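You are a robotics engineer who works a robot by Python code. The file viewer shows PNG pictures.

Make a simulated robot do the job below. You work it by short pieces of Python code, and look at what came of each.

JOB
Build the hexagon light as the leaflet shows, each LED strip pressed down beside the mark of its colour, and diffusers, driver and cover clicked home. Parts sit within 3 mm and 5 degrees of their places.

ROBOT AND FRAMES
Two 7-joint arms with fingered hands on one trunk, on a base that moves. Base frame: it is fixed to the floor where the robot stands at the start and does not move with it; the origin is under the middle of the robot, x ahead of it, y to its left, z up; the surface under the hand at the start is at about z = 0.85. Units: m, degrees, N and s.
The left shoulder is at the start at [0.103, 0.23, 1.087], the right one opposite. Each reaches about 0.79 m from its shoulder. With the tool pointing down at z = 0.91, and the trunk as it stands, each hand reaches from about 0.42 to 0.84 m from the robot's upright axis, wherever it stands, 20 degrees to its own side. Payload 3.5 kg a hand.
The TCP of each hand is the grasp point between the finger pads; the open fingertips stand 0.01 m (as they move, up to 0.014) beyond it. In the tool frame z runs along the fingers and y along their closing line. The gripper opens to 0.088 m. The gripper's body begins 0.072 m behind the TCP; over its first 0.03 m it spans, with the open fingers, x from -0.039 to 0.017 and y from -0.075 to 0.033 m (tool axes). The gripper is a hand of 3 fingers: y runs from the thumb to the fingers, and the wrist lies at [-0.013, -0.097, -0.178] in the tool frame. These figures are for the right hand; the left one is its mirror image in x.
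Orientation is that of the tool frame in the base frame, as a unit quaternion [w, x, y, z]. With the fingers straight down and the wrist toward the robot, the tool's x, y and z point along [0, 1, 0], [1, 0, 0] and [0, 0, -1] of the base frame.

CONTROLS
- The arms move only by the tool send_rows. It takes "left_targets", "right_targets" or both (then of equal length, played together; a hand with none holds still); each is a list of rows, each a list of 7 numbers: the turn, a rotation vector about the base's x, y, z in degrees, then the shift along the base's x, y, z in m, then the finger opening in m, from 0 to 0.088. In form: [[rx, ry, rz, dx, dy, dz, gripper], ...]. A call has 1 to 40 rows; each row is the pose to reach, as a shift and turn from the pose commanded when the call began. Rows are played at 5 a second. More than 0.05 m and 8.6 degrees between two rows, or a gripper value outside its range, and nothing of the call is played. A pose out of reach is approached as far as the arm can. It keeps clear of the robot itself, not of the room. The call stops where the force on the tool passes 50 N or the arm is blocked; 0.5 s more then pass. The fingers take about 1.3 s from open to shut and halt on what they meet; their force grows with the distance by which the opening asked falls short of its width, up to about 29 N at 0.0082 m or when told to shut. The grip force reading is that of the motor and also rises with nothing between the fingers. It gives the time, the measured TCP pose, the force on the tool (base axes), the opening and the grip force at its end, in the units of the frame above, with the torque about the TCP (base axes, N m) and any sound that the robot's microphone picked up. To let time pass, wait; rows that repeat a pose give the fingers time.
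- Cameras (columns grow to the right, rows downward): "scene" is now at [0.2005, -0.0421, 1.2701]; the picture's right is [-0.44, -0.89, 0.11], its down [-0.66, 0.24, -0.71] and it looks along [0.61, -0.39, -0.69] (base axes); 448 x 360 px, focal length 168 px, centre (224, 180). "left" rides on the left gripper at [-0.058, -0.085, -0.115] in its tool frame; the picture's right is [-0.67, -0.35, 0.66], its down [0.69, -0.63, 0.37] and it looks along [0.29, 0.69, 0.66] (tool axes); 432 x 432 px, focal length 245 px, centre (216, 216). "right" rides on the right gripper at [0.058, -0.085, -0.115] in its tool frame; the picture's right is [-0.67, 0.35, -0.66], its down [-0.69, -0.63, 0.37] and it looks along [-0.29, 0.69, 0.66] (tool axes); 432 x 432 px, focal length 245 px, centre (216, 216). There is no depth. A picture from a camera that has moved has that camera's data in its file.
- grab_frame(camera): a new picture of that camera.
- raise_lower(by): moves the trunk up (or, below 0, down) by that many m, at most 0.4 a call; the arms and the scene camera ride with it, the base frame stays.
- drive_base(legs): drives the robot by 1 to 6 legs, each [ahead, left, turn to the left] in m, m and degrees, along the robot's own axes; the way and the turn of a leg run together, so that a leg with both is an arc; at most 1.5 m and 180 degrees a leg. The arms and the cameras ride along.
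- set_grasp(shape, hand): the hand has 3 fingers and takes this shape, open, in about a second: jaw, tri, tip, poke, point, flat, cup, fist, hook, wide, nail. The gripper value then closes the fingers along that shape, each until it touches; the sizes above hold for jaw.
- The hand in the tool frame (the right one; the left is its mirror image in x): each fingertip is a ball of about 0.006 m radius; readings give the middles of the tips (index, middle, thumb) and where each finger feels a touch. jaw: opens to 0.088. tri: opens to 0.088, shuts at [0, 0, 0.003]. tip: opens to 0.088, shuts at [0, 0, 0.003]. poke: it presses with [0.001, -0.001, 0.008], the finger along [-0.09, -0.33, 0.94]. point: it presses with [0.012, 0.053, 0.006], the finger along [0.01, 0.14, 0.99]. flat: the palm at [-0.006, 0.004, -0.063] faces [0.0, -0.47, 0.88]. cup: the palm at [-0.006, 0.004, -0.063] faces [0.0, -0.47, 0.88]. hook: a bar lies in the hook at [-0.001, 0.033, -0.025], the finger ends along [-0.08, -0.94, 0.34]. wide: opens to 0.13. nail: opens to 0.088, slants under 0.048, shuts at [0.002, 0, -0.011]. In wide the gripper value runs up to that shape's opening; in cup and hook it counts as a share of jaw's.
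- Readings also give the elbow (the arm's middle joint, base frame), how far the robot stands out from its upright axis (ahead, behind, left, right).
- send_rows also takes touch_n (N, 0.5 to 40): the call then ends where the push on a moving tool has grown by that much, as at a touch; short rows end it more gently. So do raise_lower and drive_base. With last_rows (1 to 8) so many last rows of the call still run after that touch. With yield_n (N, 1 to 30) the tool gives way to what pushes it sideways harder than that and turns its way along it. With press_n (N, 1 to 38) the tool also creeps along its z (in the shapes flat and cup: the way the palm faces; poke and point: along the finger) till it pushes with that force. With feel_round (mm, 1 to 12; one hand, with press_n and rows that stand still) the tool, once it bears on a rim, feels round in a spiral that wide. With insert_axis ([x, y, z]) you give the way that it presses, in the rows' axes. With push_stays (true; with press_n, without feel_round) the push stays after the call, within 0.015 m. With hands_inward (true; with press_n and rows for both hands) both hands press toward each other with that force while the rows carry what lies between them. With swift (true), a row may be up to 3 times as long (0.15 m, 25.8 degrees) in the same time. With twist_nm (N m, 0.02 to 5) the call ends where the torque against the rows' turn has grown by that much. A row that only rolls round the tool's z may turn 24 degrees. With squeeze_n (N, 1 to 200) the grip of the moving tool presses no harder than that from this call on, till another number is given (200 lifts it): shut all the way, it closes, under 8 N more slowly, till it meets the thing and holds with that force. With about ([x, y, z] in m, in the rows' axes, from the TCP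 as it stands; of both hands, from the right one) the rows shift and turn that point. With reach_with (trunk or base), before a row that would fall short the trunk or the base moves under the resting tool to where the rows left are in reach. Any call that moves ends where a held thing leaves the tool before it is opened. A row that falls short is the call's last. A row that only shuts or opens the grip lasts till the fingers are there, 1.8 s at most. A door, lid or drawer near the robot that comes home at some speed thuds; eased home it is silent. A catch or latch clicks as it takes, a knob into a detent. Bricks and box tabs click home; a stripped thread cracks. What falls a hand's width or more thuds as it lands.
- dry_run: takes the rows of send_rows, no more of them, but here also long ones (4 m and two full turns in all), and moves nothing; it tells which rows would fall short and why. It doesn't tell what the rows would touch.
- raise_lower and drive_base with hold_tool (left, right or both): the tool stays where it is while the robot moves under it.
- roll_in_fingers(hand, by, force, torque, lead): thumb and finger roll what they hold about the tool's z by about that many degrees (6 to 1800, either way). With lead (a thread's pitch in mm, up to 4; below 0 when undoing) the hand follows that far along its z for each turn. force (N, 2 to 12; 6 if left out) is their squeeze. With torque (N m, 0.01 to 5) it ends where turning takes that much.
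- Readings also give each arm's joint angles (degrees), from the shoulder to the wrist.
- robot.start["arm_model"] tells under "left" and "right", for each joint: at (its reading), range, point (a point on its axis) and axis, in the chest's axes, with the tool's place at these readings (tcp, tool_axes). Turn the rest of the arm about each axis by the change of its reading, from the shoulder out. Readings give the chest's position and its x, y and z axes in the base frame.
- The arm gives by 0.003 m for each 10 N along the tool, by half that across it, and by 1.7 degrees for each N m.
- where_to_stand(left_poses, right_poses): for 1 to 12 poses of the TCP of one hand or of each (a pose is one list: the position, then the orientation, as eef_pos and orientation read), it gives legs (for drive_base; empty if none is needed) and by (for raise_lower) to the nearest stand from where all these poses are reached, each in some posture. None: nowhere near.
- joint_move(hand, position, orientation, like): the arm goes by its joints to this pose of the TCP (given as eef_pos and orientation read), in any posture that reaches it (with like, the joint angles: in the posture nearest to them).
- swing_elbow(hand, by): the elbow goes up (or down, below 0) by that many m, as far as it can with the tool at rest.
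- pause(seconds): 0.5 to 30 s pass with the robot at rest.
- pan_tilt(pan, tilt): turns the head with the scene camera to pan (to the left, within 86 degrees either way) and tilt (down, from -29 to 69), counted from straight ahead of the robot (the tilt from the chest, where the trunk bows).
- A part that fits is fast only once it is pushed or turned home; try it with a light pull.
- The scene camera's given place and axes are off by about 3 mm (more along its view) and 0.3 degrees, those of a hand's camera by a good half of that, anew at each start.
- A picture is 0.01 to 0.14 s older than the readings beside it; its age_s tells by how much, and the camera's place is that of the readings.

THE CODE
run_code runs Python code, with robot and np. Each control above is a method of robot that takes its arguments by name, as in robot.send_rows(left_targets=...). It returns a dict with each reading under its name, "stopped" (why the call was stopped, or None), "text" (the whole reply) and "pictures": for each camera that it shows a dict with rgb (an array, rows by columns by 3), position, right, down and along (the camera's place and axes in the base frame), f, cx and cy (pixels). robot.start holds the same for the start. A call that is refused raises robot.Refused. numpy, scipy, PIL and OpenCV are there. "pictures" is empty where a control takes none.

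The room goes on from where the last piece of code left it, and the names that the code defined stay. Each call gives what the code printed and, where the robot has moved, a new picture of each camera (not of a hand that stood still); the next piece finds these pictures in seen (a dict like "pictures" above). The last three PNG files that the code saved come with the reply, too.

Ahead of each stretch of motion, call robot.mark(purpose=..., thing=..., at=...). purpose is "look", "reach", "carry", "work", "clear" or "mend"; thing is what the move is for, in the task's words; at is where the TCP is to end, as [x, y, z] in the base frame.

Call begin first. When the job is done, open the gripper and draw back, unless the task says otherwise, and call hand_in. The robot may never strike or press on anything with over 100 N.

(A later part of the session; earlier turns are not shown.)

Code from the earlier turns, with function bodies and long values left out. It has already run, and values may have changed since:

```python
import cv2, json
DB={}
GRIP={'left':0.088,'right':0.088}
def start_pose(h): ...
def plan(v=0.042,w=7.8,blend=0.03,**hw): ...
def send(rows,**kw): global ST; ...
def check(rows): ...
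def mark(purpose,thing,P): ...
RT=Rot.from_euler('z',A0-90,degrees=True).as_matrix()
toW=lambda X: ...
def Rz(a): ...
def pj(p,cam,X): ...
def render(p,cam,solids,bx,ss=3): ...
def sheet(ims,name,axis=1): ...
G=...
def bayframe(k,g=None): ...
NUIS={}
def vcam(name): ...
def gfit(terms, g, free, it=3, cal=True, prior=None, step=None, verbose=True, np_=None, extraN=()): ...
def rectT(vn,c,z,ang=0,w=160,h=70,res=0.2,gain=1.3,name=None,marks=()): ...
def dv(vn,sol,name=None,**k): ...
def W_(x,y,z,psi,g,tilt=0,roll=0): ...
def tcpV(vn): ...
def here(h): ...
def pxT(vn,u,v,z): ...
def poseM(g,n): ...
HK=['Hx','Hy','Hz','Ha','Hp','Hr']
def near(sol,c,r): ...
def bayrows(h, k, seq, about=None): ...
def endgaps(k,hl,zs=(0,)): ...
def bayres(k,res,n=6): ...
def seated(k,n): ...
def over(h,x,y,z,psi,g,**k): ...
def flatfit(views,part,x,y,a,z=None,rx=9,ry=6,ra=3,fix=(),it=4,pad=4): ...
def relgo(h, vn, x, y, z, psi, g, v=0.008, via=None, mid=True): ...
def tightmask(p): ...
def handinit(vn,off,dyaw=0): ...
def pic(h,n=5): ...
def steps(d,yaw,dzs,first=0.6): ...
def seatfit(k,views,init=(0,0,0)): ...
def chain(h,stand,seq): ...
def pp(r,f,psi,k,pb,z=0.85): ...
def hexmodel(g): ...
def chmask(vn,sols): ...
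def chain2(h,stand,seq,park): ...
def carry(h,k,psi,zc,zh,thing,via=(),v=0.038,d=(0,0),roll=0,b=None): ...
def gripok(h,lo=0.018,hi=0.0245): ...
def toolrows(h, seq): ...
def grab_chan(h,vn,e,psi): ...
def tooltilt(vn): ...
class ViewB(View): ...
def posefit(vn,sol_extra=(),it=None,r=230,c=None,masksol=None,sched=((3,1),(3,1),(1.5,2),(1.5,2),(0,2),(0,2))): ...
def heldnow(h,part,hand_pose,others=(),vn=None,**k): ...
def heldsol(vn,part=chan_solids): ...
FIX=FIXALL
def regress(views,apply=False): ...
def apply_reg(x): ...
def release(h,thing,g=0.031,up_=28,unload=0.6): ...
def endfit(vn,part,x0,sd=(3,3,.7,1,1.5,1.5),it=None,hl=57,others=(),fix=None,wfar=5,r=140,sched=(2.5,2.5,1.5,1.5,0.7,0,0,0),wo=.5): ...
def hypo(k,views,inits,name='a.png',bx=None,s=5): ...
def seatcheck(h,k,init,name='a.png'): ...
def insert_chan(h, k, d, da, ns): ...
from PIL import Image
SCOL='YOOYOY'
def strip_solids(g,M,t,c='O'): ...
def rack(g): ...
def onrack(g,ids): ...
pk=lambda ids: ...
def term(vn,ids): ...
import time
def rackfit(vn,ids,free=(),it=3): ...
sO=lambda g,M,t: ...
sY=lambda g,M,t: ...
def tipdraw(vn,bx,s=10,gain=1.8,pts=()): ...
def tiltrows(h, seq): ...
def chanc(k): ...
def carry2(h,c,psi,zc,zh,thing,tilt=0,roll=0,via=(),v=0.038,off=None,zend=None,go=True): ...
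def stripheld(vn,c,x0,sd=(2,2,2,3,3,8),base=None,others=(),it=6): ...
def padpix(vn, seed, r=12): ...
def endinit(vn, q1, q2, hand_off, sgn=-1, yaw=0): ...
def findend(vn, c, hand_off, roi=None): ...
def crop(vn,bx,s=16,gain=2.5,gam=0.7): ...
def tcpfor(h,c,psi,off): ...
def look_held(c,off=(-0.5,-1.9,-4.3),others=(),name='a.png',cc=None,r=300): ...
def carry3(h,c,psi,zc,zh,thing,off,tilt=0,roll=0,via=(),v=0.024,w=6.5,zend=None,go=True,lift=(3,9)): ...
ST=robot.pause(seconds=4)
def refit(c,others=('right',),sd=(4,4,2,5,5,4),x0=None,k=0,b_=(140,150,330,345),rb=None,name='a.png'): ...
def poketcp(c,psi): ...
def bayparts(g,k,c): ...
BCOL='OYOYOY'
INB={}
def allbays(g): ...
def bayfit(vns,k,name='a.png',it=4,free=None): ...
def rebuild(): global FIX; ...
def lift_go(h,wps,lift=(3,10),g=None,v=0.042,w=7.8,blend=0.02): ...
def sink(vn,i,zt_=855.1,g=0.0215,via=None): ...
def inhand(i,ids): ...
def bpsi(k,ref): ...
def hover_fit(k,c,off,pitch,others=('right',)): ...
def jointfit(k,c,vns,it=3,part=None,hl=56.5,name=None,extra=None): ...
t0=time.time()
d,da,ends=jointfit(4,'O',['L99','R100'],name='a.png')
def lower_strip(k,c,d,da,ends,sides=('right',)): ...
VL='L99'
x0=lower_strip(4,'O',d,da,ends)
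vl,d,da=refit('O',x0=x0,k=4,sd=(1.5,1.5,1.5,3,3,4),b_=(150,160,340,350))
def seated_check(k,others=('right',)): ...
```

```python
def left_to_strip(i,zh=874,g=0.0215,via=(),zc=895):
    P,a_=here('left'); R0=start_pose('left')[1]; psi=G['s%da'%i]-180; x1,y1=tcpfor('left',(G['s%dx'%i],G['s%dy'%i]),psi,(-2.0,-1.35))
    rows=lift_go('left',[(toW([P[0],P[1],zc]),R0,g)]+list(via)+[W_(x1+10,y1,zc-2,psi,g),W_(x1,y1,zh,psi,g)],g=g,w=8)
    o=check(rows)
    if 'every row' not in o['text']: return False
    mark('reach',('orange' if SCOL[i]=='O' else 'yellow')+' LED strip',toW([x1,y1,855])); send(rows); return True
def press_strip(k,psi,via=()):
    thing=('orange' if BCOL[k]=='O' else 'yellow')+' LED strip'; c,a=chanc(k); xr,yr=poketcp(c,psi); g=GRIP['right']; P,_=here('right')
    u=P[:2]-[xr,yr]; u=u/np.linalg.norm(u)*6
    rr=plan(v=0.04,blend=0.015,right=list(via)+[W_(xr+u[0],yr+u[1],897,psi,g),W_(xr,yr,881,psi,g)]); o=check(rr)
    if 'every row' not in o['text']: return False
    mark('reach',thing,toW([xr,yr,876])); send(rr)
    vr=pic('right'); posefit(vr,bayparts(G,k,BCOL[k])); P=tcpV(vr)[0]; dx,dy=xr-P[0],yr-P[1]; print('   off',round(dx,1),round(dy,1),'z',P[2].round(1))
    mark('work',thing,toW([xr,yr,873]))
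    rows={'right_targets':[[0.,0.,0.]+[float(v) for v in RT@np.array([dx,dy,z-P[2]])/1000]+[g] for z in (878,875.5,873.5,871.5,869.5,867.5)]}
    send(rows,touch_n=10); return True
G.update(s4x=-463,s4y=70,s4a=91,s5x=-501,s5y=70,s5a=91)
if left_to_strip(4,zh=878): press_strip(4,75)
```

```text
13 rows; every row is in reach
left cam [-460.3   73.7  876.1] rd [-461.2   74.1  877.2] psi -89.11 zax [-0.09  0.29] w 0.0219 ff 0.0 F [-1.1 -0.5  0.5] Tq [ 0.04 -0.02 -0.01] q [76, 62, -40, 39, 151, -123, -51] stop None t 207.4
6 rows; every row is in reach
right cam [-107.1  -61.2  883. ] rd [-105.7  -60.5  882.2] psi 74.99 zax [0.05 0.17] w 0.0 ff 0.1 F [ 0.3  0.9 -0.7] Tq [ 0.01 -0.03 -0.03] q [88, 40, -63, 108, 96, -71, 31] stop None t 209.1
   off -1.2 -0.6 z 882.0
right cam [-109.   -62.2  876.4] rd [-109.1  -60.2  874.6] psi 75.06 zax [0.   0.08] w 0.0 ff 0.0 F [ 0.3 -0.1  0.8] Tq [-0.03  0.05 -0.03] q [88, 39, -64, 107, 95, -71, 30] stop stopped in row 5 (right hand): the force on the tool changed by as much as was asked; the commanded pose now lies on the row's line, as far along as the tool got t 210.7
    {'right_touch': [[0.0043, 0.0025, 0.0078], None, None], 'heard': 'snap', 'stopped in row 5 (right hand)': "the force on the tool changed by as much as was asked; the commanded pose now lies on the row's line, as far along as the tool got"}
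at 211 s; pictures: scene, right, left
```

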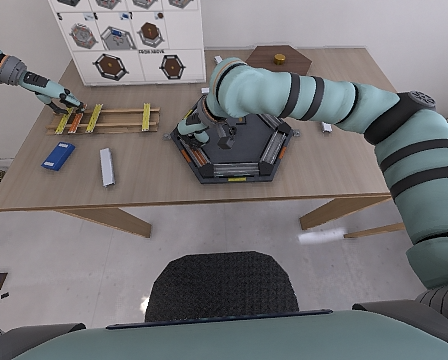

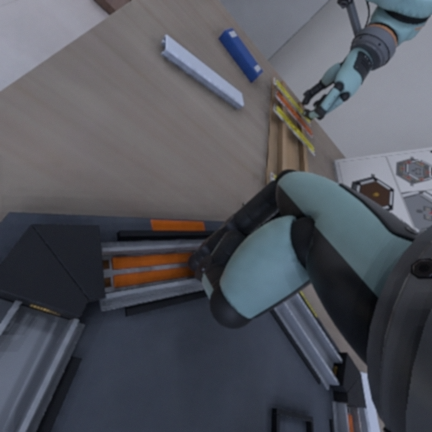

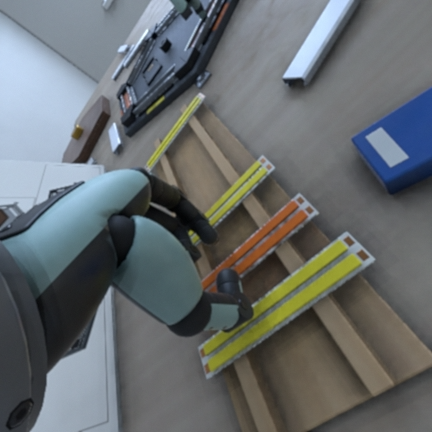

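```python
G['t4z']=0.1; rebuild()
def right_park(x,y,psi,thing,z=906,via=()):
    P,a_=here('right'); g=GRIP['right']
    rr=lift_go('right',[W_(P[0],P[1],902,a_,g)]+list(via)+[W_(x,y,z,psi,g)]); o=check(rr)
    if 'every row' in o['text']: mark('clear',thing,toW([x,y,z])); send(rr); return True
right_park(240,-70,75,'orange LED strip')
vl=pic('left')
for i,(qa,qb) in {4:((299,193),(319,213)),5:((347,232),(375,260))}.items():
    p0,p1=pxT(vl,*qa,865.5),pxT(vl,*qb,865.5); c=(p0+p1)/2+[0,56.5,0]; print(i,c,np.linalg.norm(p0-p1))
    e,sol=flatfit([vl],sO if i==4 else sY,c[0],c[1],90.5,z=G['s_z'],rx=3,ry=4,ra=4,fix=rack(G)); G['s%dx'%i],G['s%dy'%i],G['s%da'%i]=e
rackfit(vl,(0,3,4,5),free=pk((4,5)),it=4)
sheet([dv(vl,rack(G)+onrack(G,(0,3,4,5)),s=4,gain=1.6,bx=(130,80,432,432))],'a.png')
```

```text
12 rows; every row is in reach
right cam [241.3 -69.1 905.9] rd [240.7 -67.8 905.8] psi 74.98 zax [-0.06 -0.19] w 0.0 ff 0.1 F [-0.4 -0.9 -0.2] Tq [-0.01  0.01 -0.02] q [55, 95, -40, 112, 143, -70, -30] stop None t 214.2
4 [-461.0663   70.9988  865.5   ] 19.12175670964489
fit [-461.86   70.84   89.87] last [-0.  0.  0.] rms [6.0]
5 [-497.6744   67.9555  865.5   ] 17.866223817676143
fit [-498.46   67.62   89.85] last [-0.   -0.01  0.01] rms [6.9]
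s4x=-461.54(0.09) s4y=70.49(0.10) s4a=89.87(0.09) s5x=-498.22(0.09) s5y=67.30(0.09) s5a=89.84(0.03)
rms ['L106 7.5', 'L106 8.4'] last step 0.10
L106 [-0.24 -0.65 -0.23 -0.08  0.09  0.04]
tcp [-461.09   73.81  877.34]
at 214 s; pictures: scene, right, a.png
```

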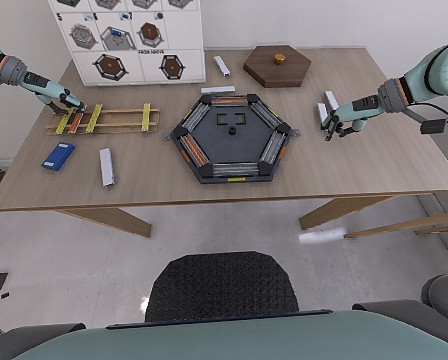

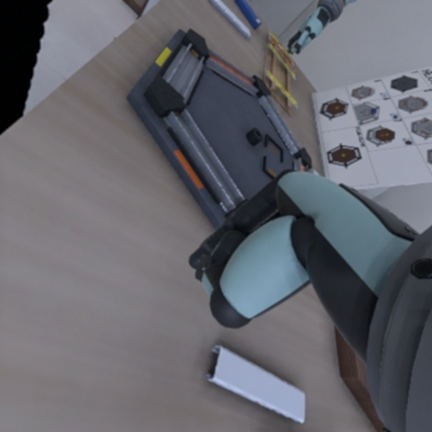

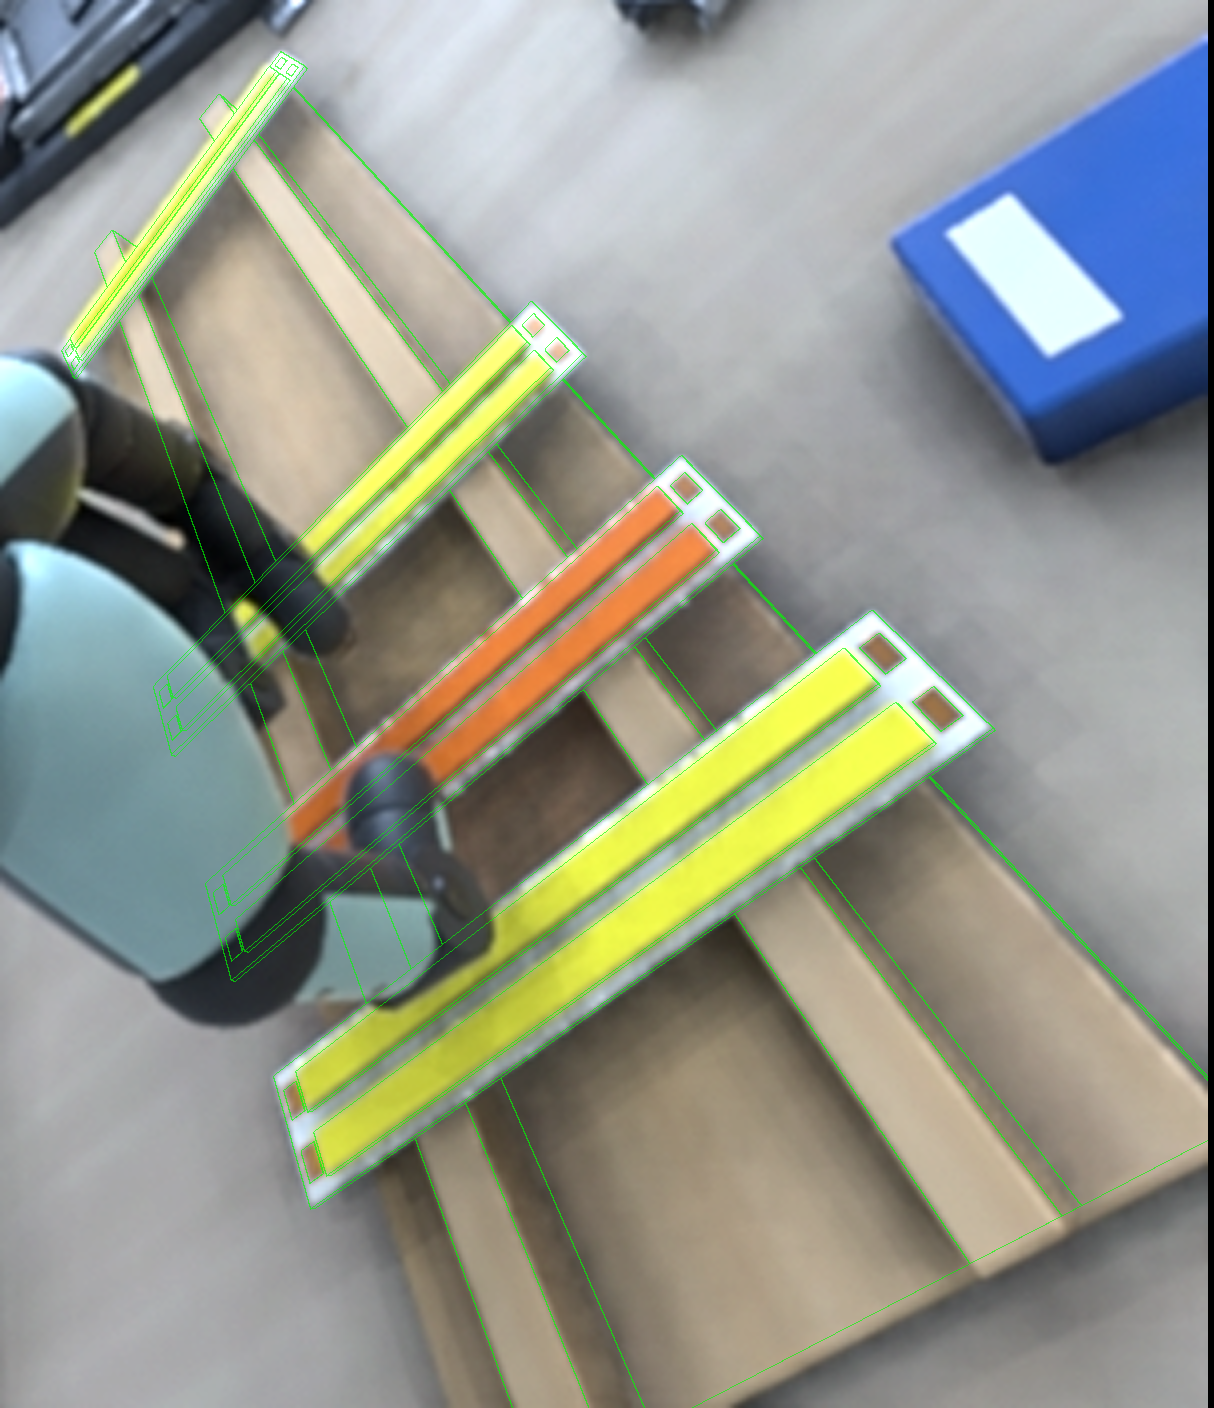

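```python
psi1=G['s4a']-180; x1,y1=tcpfor('left',(G['s4x'],G['s4y']),psi1,(-1.5,-1.3))
mark('reach','orange LED strip',toW([x1+8,y1,855]))
rows=relgo('left',vl,x1,y1,860.8,psi1,0.0215,v=0.006,mid=False); r=rows['left_targets']; l=np.array(r[-1])
for dx in (3,8,11): q=l.copy(); q[3:6]+=RT@[dx/1000,0,0]; r.append([float(v) for v in q])
send(rows); print(ST['left_fingertips'])
vl=pic('left'); G['s4x']+=8
rackfit(vl,(3,5),it=3)
e,sol=flatfit([vl],sO,G['s4x'],G['s4y'],G['s4a'],z=G['s_z'],rx=4,ry=6,ra=8,fix=rack(G)); G['s4x'],G['s4y'],G['s4a']=e
rackfit(vl,(3,4,5),free=pk((4,)),it=3)
sheet([dv(vl,rack(G)+onrack(G,(3,4,5)),s=4,gain=1.6,bx=(160,130,400,410))],'a.png')
```

```text
left cam [-449.    72.4  861.2] rd [-449.6   71.8  858.4] psi -89.89 zax [-0.02  0.01] w 0.0219 ff 0.1 F [-0.5  0.2  0.5] Tq [-0.02 -0.02 -0.01] q [72, 60, -35, 42, 147, -122, -50] stop None t 216.5
[[-0.0016, 0.0169, -0.0103], [0.0082, -0.0037, -0.04], [-0.0013, -0.0179, -0.0122]]
k_a=-0.20(0.00)
rms ['L107 8.8', 'L107 10.0'] last step 0.00
L107 [ 0.47  0.03 -0.42 -0.06  0.15  0.14]
tcp [-449.78   71.93  860.87]
fit [-453.43   70.5    89.42] last [ 0. -0. -0.] rms [6.6]
s4x=-453.58(0.05) s4y=70.49(0.05) s4a=89.37(0.07)
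rms ['L107 6.8', 'L107 8.7'] last step 0.02
L107 [ 0.53  0.07 -0.64 -0.08  0.14  0.18]
tcp [-450.01   71.92  860.97]
at 217 s; pictures: scene, left, a.png
```

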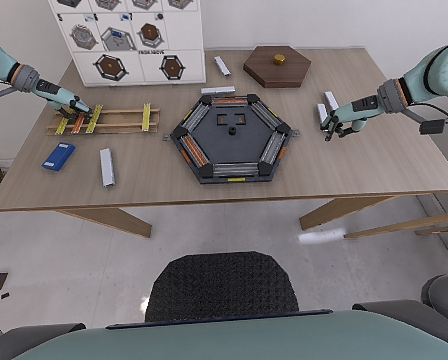

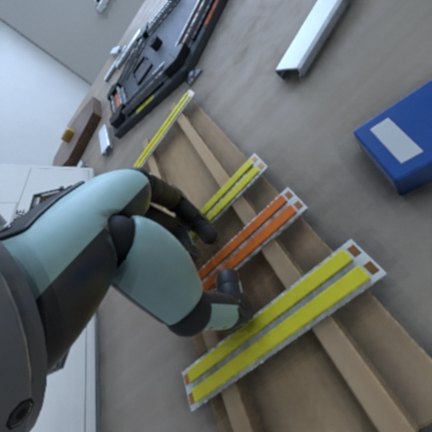

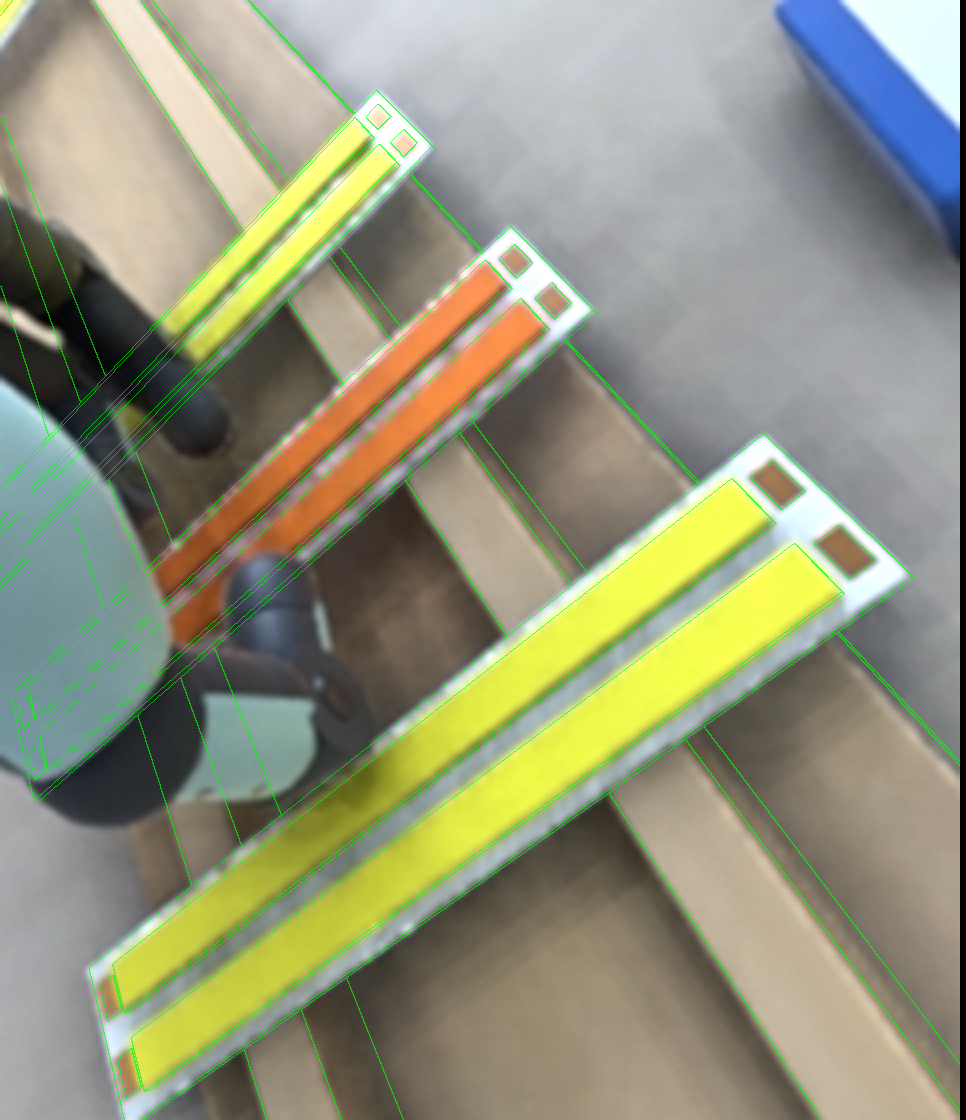

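```python
sink(vl,4,zt_=855.7,g=0.0195,via=859.8); vl,o=inhand(4,(3,4,5))
```

```text
left cam [-451.3   72.   859.3] rd [-451.8   72.5  857.7] psi -90.43 zax [0.67 0.05] w 0.0205 ff 0.0 F [0.8 0.  1.3] Tq [-0.02 -0.04  0.02] q [73, 59, -35, 39, 148, -124, -51] stop stopped in row 2 (left hand): the force on the tool changed by as much as was asked; the commanded pose now lies on the row's line, as far along as the tool got t 217.5
    {'left_touch': [[0.0, 0.0294, -0.0115], None, None], 'stopped in row 2 (left hand)': "the force on the tool changed by as much as was asked; the commanded pose now lies on the row's line, as far along as the tool got"}
k_a=-0.20(0.00)
rms ['L108 7.6', 'L108 9.0'] last step 0.00
L108 [-0.47  0.35  0.24 -0.04  0.07  0.09]
tcp [-451.31   72.58  859.24]
L108 strip in hand [-2.1 -2.2 -5.2] yaw -0.14 tips [[-0.002, 0.016, -0.0105], [0.0082, -0.0037, -0.04], [-0.0016, -0.0162, -0.0119]]
at 218 s; pictures: scene
```

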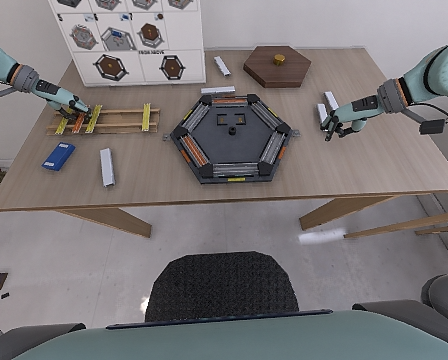

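```python
b2=(160,130,330,330)
sheet([dv(vl,rack(G)+onrack(G,(3,4,5)),s=5,gain=1.9,bx=b2,plain=True),dv(vl,rack(G)+onrack(G,(3,4,5)),s=5,gain=1.9,bx=b2)],'a.png')
vr=pic('right'); q=pj(DB[vr],vcam(vr),tcpV(vl)[0])[0].astype(int); print(q)
Image.fromarray(crop(vr,(max(0,q[0]-25),max(0,q[1]-25),q[0]+25,q[1]+25),s=14,gain=1.6,gam=.9)).save('b.png')
print(ST['text'])
```

```text
[281  58]
time_s: 217.5
left_eef_pos: [0.71, 0.1503, 0.8577]
left_orientation: [0.006, 0.977, -0.212, -0.001]
left_wrist_force: [-0.3, -0.7, 1.3]
left_torque: [-0.03, 0.04, 0.02]
left_width: 0.0205
left_finger_force: 0.0
left_shape: nail
left_fingertips: [[-0.002, 0.016, -0.0105], [0.0082, -0.0037, -0.04], [-0.0016, -0.0162, -0.0119]]
left_touch: [[0.0, 0.0294, -0.0115], -, -]
left_joint angles: [73.3, 58.9, -34.7, 39.4, 147.7, -124.1, -51.2]
left_elbow: [0.4761, 0.2823, 1.0208]
right_eef_pos: [0.3001, -0.4253, 0.9059]
right_orientation: [-0.003, 0.334, 0.943, 0.001]
right_wrist_force: [0.4, 0.3, 0.4]
right_torque: [-0.01, -0.01, 0.01]
right_width: 0.0
right_finger_force: 0.1
right_shape: poke
right_fingertips: [[0.0019, 0.0006, 0.0027], [-0.0076, -0.0026, -0.0386], [0.0041, -0.003, -0.0346]]
right_joint angles: [55.1, 95.3, -39.9, 112.3, 143.1, -69.9, -29.9]
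right_elbow: [-0.0418, -0.5281, 1.1015]
left joints allow a turn about the tool's z of: [10.0, -180.0]
trunk travel left (down, up): [-0.151, 0.304]
robot x, y, heading: [-0.0027, 0.0239, -23.8]
stands out: [0.672, 0.262, 0.558, 0.593]
chest position: [0.0411, 0.0082, 1.0675]
chest axes: [[0.8864, -0.393, -0.2445], [0.4053, 0.9142, 0.0001], [0.2235, -0.0992, 0.9696]]
head pan, tilt: [-3.0, 50.0]
stopped in row 2 (left hand): the force on the tool changed by as much as was asked; the commanded pose now lies on the row's line, as far along as the tool got
at 218 s; pictures: a.png, b.png
```

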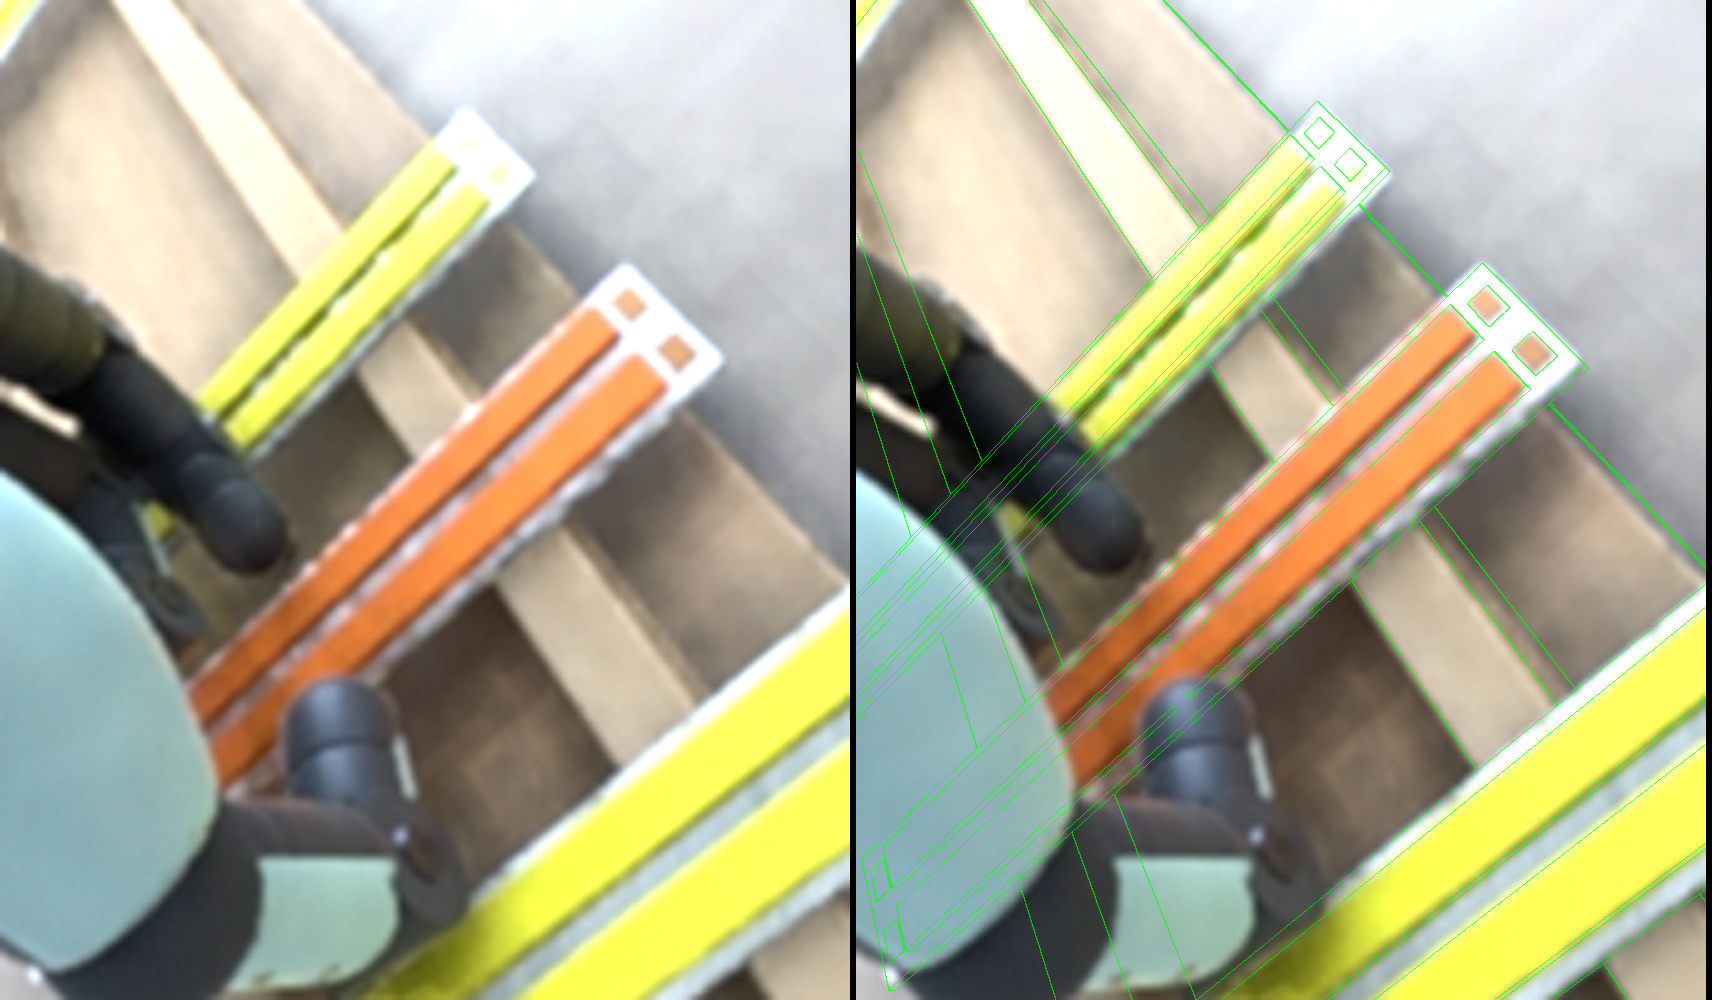

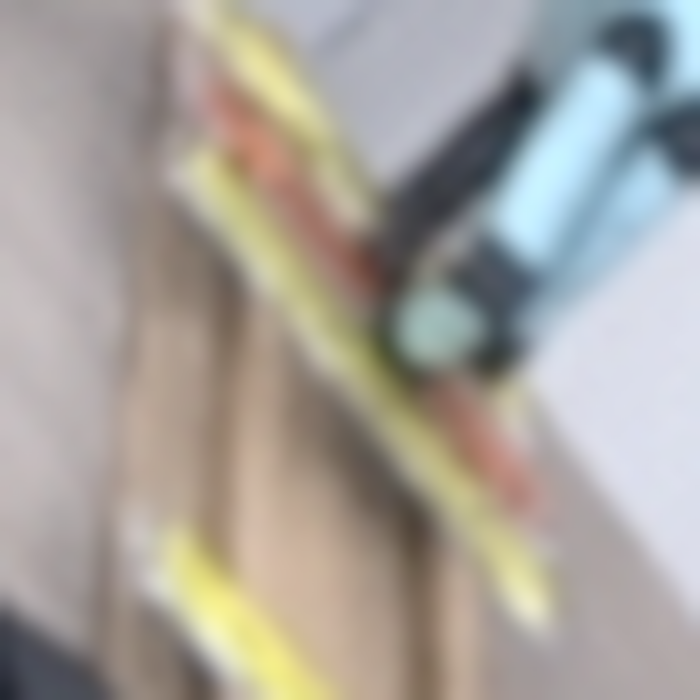

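```python
g=GRIP['left']
send(toolrows('left',[(0,-1,0.9,g),(0,-4.5,0.7,g),(0,-4.5,-1.9,g),(0,0,-2.1,g),(0,3.8,-2.3,g),(0,1.8,-3.5,g)]),touch_n=4); print(ST['left_fingertips'])
vl=pic('left'); rackfit(vl,(5,),it=3)
for i,dx in ((3,6),(4,2.5)):
    e,sol=flatfit([vl],sO if i==4 else sY,G['s%dx'%i]+dx,G['s%dy'%i],G['s%da'%i],z=G['s_z'],rx=2,ry=7,ra=6,fix=rack(G)); G['s%dx'%i],G['s%dy'%i],G['s%da'%i]=e
rackfit(vl,(3,4,5),free=pk((3,4,5)),it=4); P,R=tcpV(vl); print((R.T@(np.array([G['s4x'],G['s4y'],G['s_z']])-P)).round(2))
sheet([dv(vl,rack(G)+onrack(G,(3,4,5)),s=4,gain=1.6,bx=(160,130,400,410))],'a.png')
```

```text
left cam [-448.5   71.   857.7] rd [-449.1   72.9  858.8] psi -90.41 zax [ 0.19 -0.05] w 0.02 ff 0.1 F [-0.2 -0.4  1.5] Tq [-0.01 -0.06  0.  ] q [73, 59, -34, 41, 147, -123, -50] stop stopped in row 6 (left hand): the force on the tool changed by as much as was asked; the commanded pose now lies on the row's line, as far along as the tool got t 219.4
    {'left_touch': [[-0.0003, 0.0319, -0.0121], None, None], 'stopped in row 6 (left hand)': "the force on the tool changed by as much as was asked; the commanded pose now lies on the row's line, as far along as the tool got"}
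[[-0.0022, 0.0153, -0.0114], [0.007, -0.0027, -0.04], [-0.0007, -0.0167, -0.0124]]
k_a=-0.20(0.00)
rms ['L110 12.6', 'L110 8.4'] last step 0.00
L110 [-0.15  0.39 -0.81  0.03 -0.03  0.  ]
tcp [-449.2    71.19  858.26]
fit [-409.27   69.06   89.7 ] last [-0.01  0.04  0.02] rms [7.5]
fit [-451.04   70.13   91.18] last [-0.04 -0.01  0.04] rms [6.6]
s3x=-409.24(0.17) s3y=69.30(0.16) s3a=89.71(0.14) s4x=-451.11(0.15) s4y=70.40(0.12) s4a=91.22(0.10) s5x=-498.07(0.18) s5y=67.11(0.13) s5a=89.44(0.09)
rms ['L110 11.0', 'L110 8.3'] last step 0.12
L110 [-0.41  0.58 -1.1   0.01 -0.03  0.05]
tcp [-449.46   71.47  858.56]
[-1.08 -1.62 -5.86]
at 220 s; pictures: scene, a.png
```

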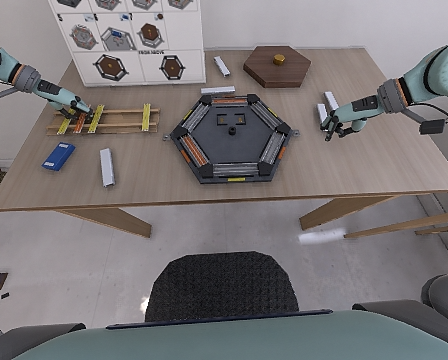

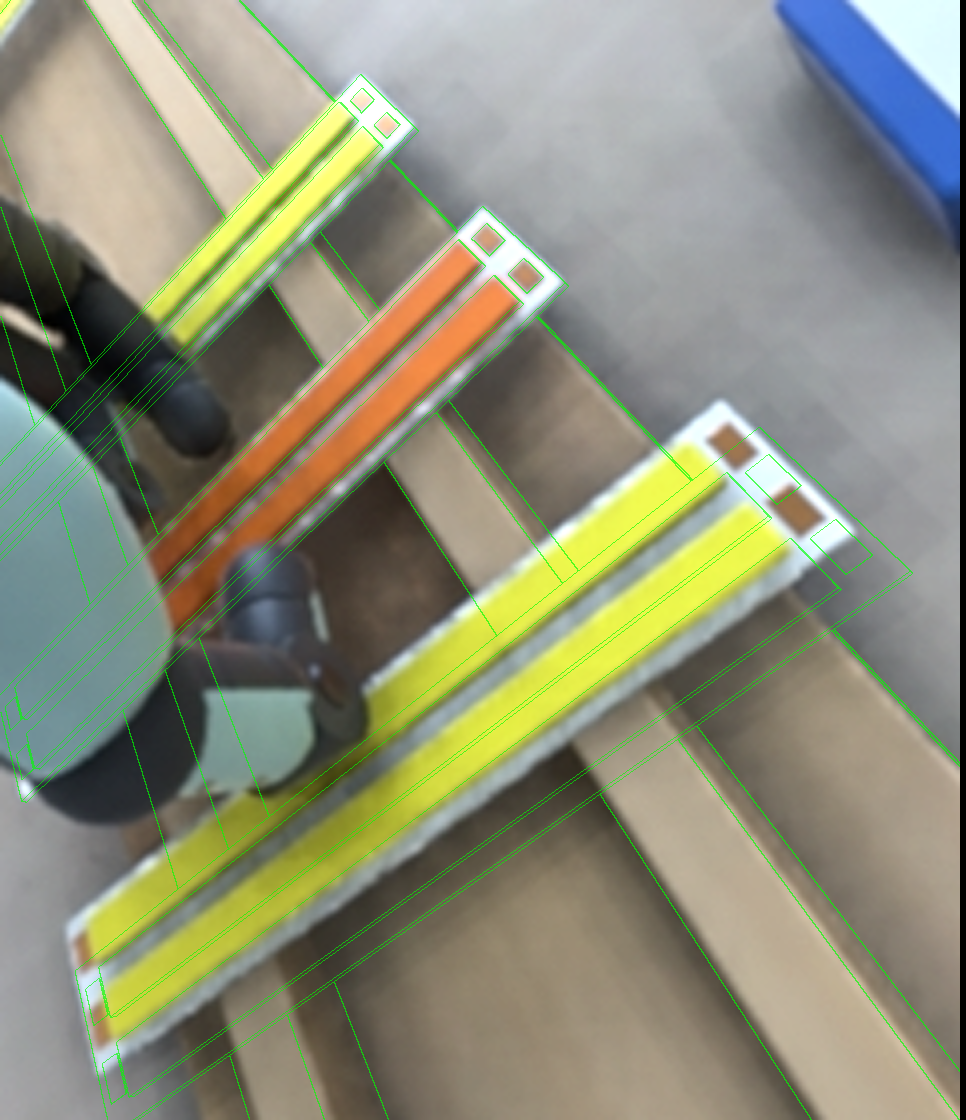

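```python
g=GRIP['left']
send(toolrows('left',[(0,1,0.9,g),(0,9,1.0,g),(0,20,1.0,g),(0,28,1.0,g),(0,28,2.0,g),(0,21,2.0,g),(0,14,2.0,g)])); print(ST['left_fingertips'])
vl=pic('left'); posefit(vl,c=np.array([-80,30,865.]),r=300); print(tcpV(vl)[0])
rectT(vl,(-440,69),865.5,0,w=180,h=140,res=0.2,gain=1.4,name='a.png')
```

```text
left cam [-431.7   71.8  858.6] rd [-433.5   72.   857.9] psi -90.54 zax [ 0.28 -0.05] w 0.0204 ff 0.1 F [0.6 0.2 0.3] Tq [0.01 0.02 0.01] q [71, 59, -34, 46, 146, -121, -48] stop None t 221.2
    {'left_touch': [None, None, [-0.0009, -0.0294, -0.0084]]}
[[-0.0022, 0.0153, -0.0114], [0.007, -0.0027, -0.04], [-0.0025, -0.0159, -0.0118]]
[-432.4217   72.1026  858.3833]
at 221 s; pictures: scene, left, a.png
```

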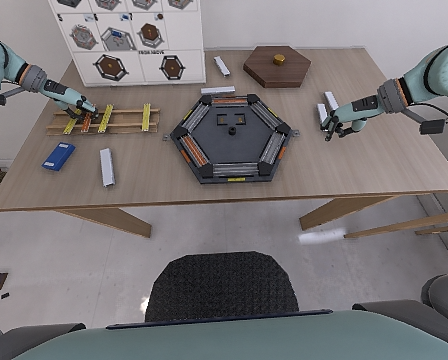

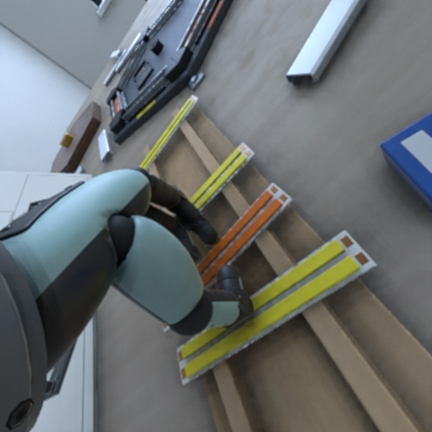

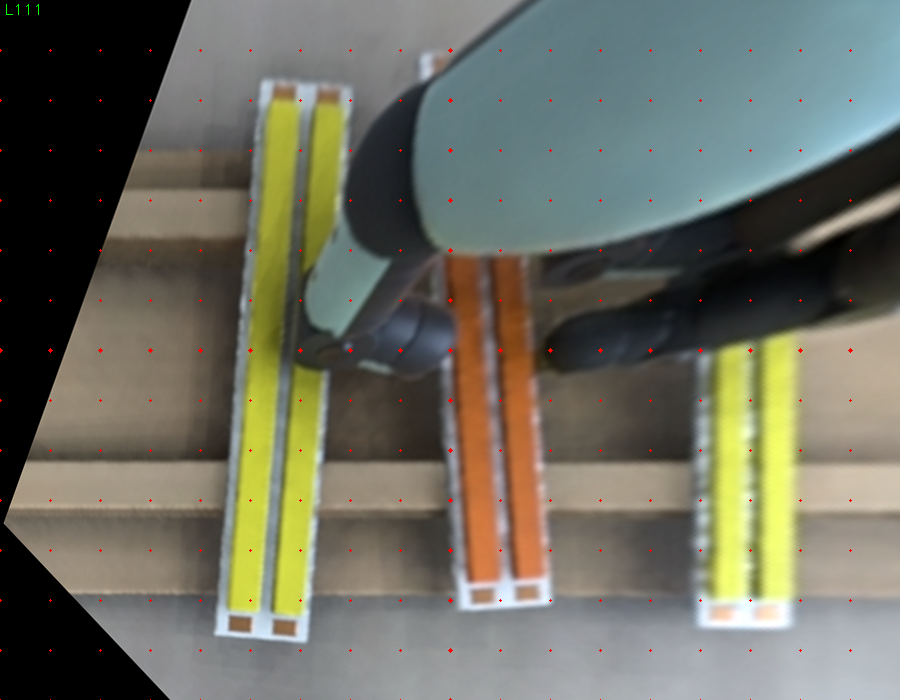

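```python
g=GRIP['left']
send(toolrows('left',[(0,-5,0,g),(0,-12,0,g),(0,-16,0.3,g),(0,-16,2.8,g)])); print(ST['left_fingertips'])
vl=pic('left'); posefit(vl,c=np.array([-80,30,865.]),r=300); print(tcpV(vl)[0])
rectT(vl,(-440,69),865.5,0,w=180,h=140,res=0.2,gain=1.4,name='a.png')
```

```text
left cam [-449.2   72.9  860.8] rd [-450.5   71.6  861.9] psi -90.54 zax [ 0.2 -0.1] w 0.0206 ff 0.1 F [ 0.5  0.  -0.1] Tq [ 0.01 -0.02  0.  ] q [73, 59, -34, 40, 147, -124, -50] stop None t 222.4
[[-0.0022, 0.0153, -0.0114], [0.007, -0.0027, -0.04], [-0.0012, -0.0176, -0.0104]]
[-450.5418   72.8165  861.1654]
at 222 s; pictures: scene, left, a.png
```

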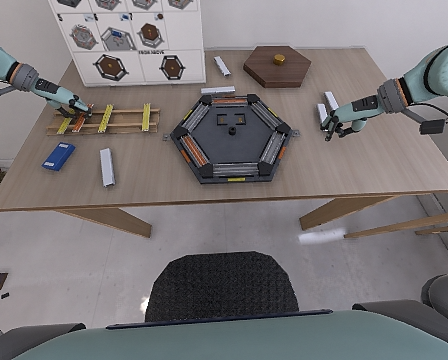

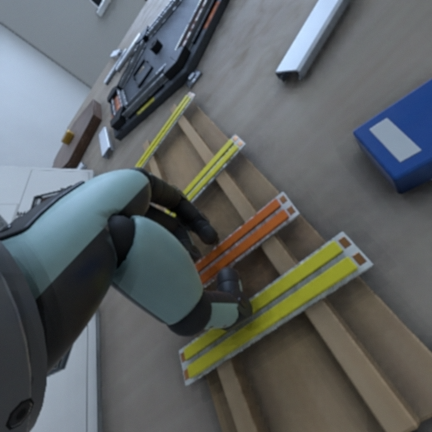

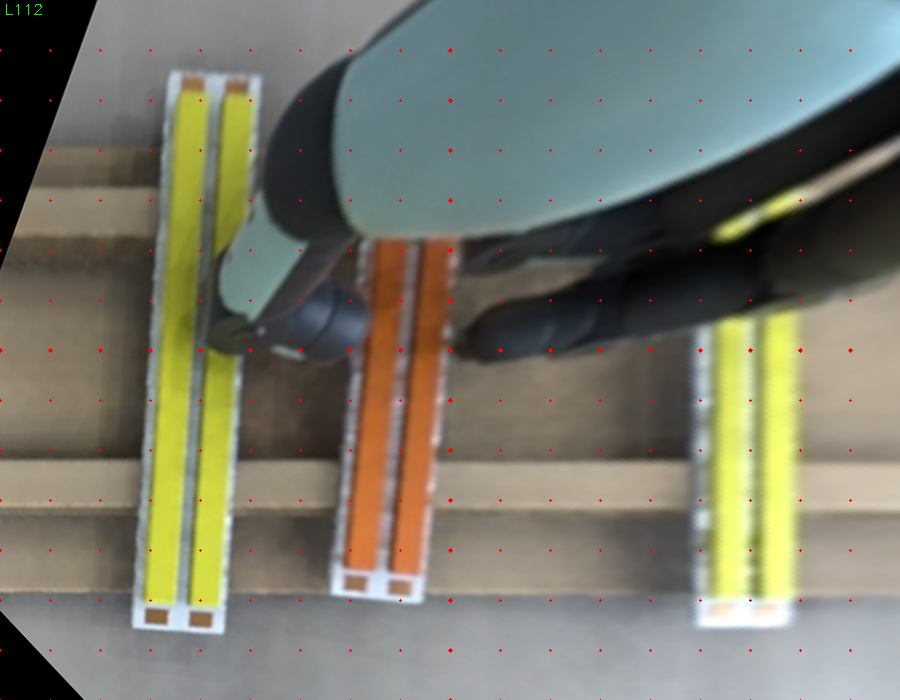

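```python
g=GRIP['left']
send(toolrows('left',[(0.5,4,-0.3,g),(1,12,-0.3,g),(1,17,-0.3,g)])); print(ST['left_fingertips'])
vl=pic('left'); posefit(vl,c=np.array([-80,30,865.]),r=300); print(tcpV(vl)[0])
for i,x0_ in ((3,(-380.5,70,89.5)),(4,(-436,75.5,87)),(5,(-490.3,68.5,86))):
    e,sol=flatfit([vl],sO if i==4 else sY,*x0_,z=G['s_z'],rx=2,ry=5,ra=7,fix=rack(G)); G['s%dx'%i],G['s%dy'%i],G['s%da'%i]=e
rackfit(vl,(3,4,5),free=pk((3,4,5)),it=4)
sheet([dv(vl,rack(G)+onrack(G,(3,4,5)),s=4,gain=1.6,bx=(160,110,432,432))],'a.png')
```

```text
left cam [-431.2   73.3  859.9] rd [-432.6   73.4  860.6] psi -90.49 zax [ 0.2  -0.13] w 0.0211 ff 0.1 F [-0.5 -0.2 -0.3] Tq [-0.02  0.01  0.  ] q [72, 59, -34, 46, 146, -122, -48] stop None t 223.5
[[-0.0022, 0.0153, -0.0114], [0.007, -0.0027, -0.04], [-0.0026, -0.0164, -0.012]]
[-431.871    73.6611  860.1991]
fit [-380.65   70.15   89.28] last [ 0.01 -0.   -0.01] rms [8.0]
fit [-436.44   74.94   87.84] last [-0.01  0.01  0.02] rms [6.6]
fit [-490.19   68.92   86.18] last [-0.  0.  0.] rms [6.2]
s3x=-380.26(0.10) s3y=70.04(0.11) s3a=89.25(0.09) s4x=-436.52(0.10) s4y=74.97(0.08) s4a=87.78(0.08) s5x=-490.93(0.09) s5y=68.88(0.07) s5a=86.15(0.02)
rms ['L113 6.2', 'L113 8.5'] last step 0.16
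L113 [-0.76  0.45 -2.11 -0.1   0.07  0.13]
tcp [-432.95   73.62  861.52]
at 224 s; pictures: scene, left, a.png
```

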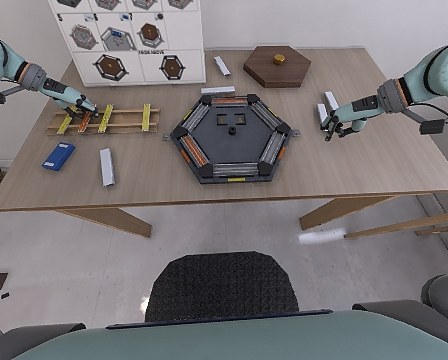

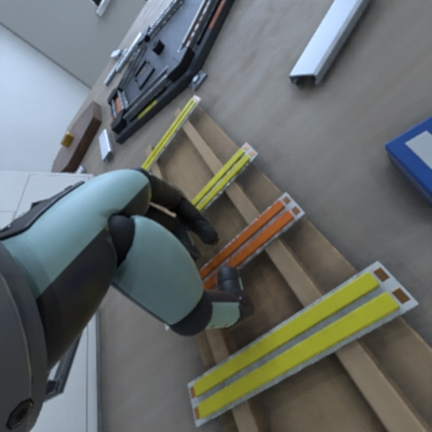

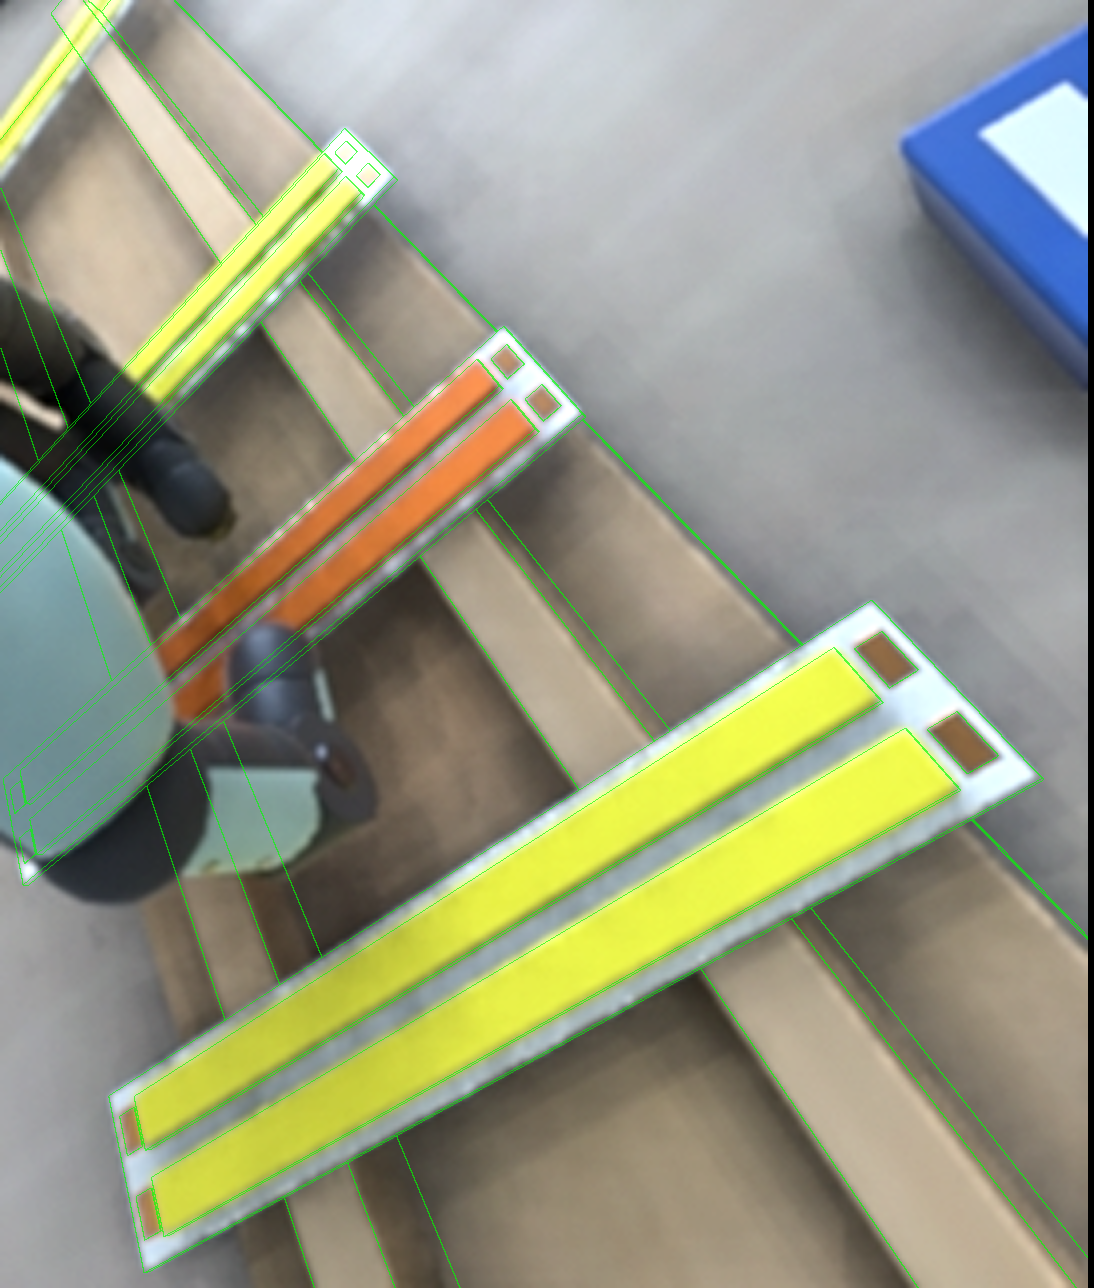

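```python
sink(vl,4,zt_=855.5,g=0.0205,via=860); vl,o=inhand(4,(3,4,5))
```

```text
left cam [-433.8   77.1  855.2] rd [-434.    77.1  855.4] psi -92.38 zax [ 0.33 -0.07] w 0.0211 ff 0.1 F [0.1 0.3 1.1] Tq [ 0.02  0.03 -0.01] q [74, 57, -34, 40, 146, -124, -51] stop None t 224.4
k_a=-0.20(0.00)
rms ['L114 12.4', 'L114 9.0'] last step 0.00
L114 [ 0.68  0.49  0.63  0.01  0.01 -0.02]
tcp [-433.86   77.13  854.16]
L114 strip in hand [ -2.28  -2.51 -10.27] yaw 0.16 tips [[-0.0022, 0.0153, -0.0114], [0.007, -0.0027, -0.04], [-0.0026, -0.0164, -0.012]]
at 224 s; pictures: scene, left
```

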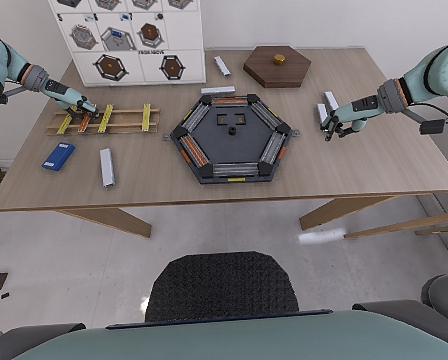

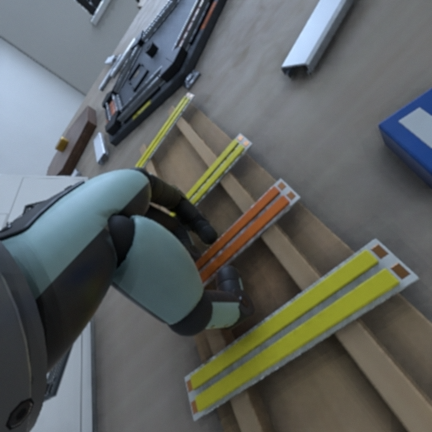

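```python
sheet([dv(vl,rack(G)+onrack(G,(3,4,5)),s=4,gain=1.6,bx=(160,110,432,432))],'a.png')
NUIS[vl]=NUIS['L113']*0; rackfit(vl,(3,4),it=5); P,R=tcpV(vl); print((R.T@(np.array([G['s4x'],G['s4y'],G['s_z']])-P)).round(2))
sheet([dv(vl,rack(G)+onrack(G,(3,4,5)),s=4,gain=1.6,bx=(160,110,432,432))],'b.png')
```

```text
k_a=-0.20(0.00)
rms ['L114 7.5', 'L114 8.9'] last step 0.00
L114 [ 0.43  0.93 -0.79 -0.02  0.08  0.01]
tcp [-435.16   77.2   854.97]
[-2.29 -1.22 -9.44]
at 224 s; pictures: a.png, b.png
```

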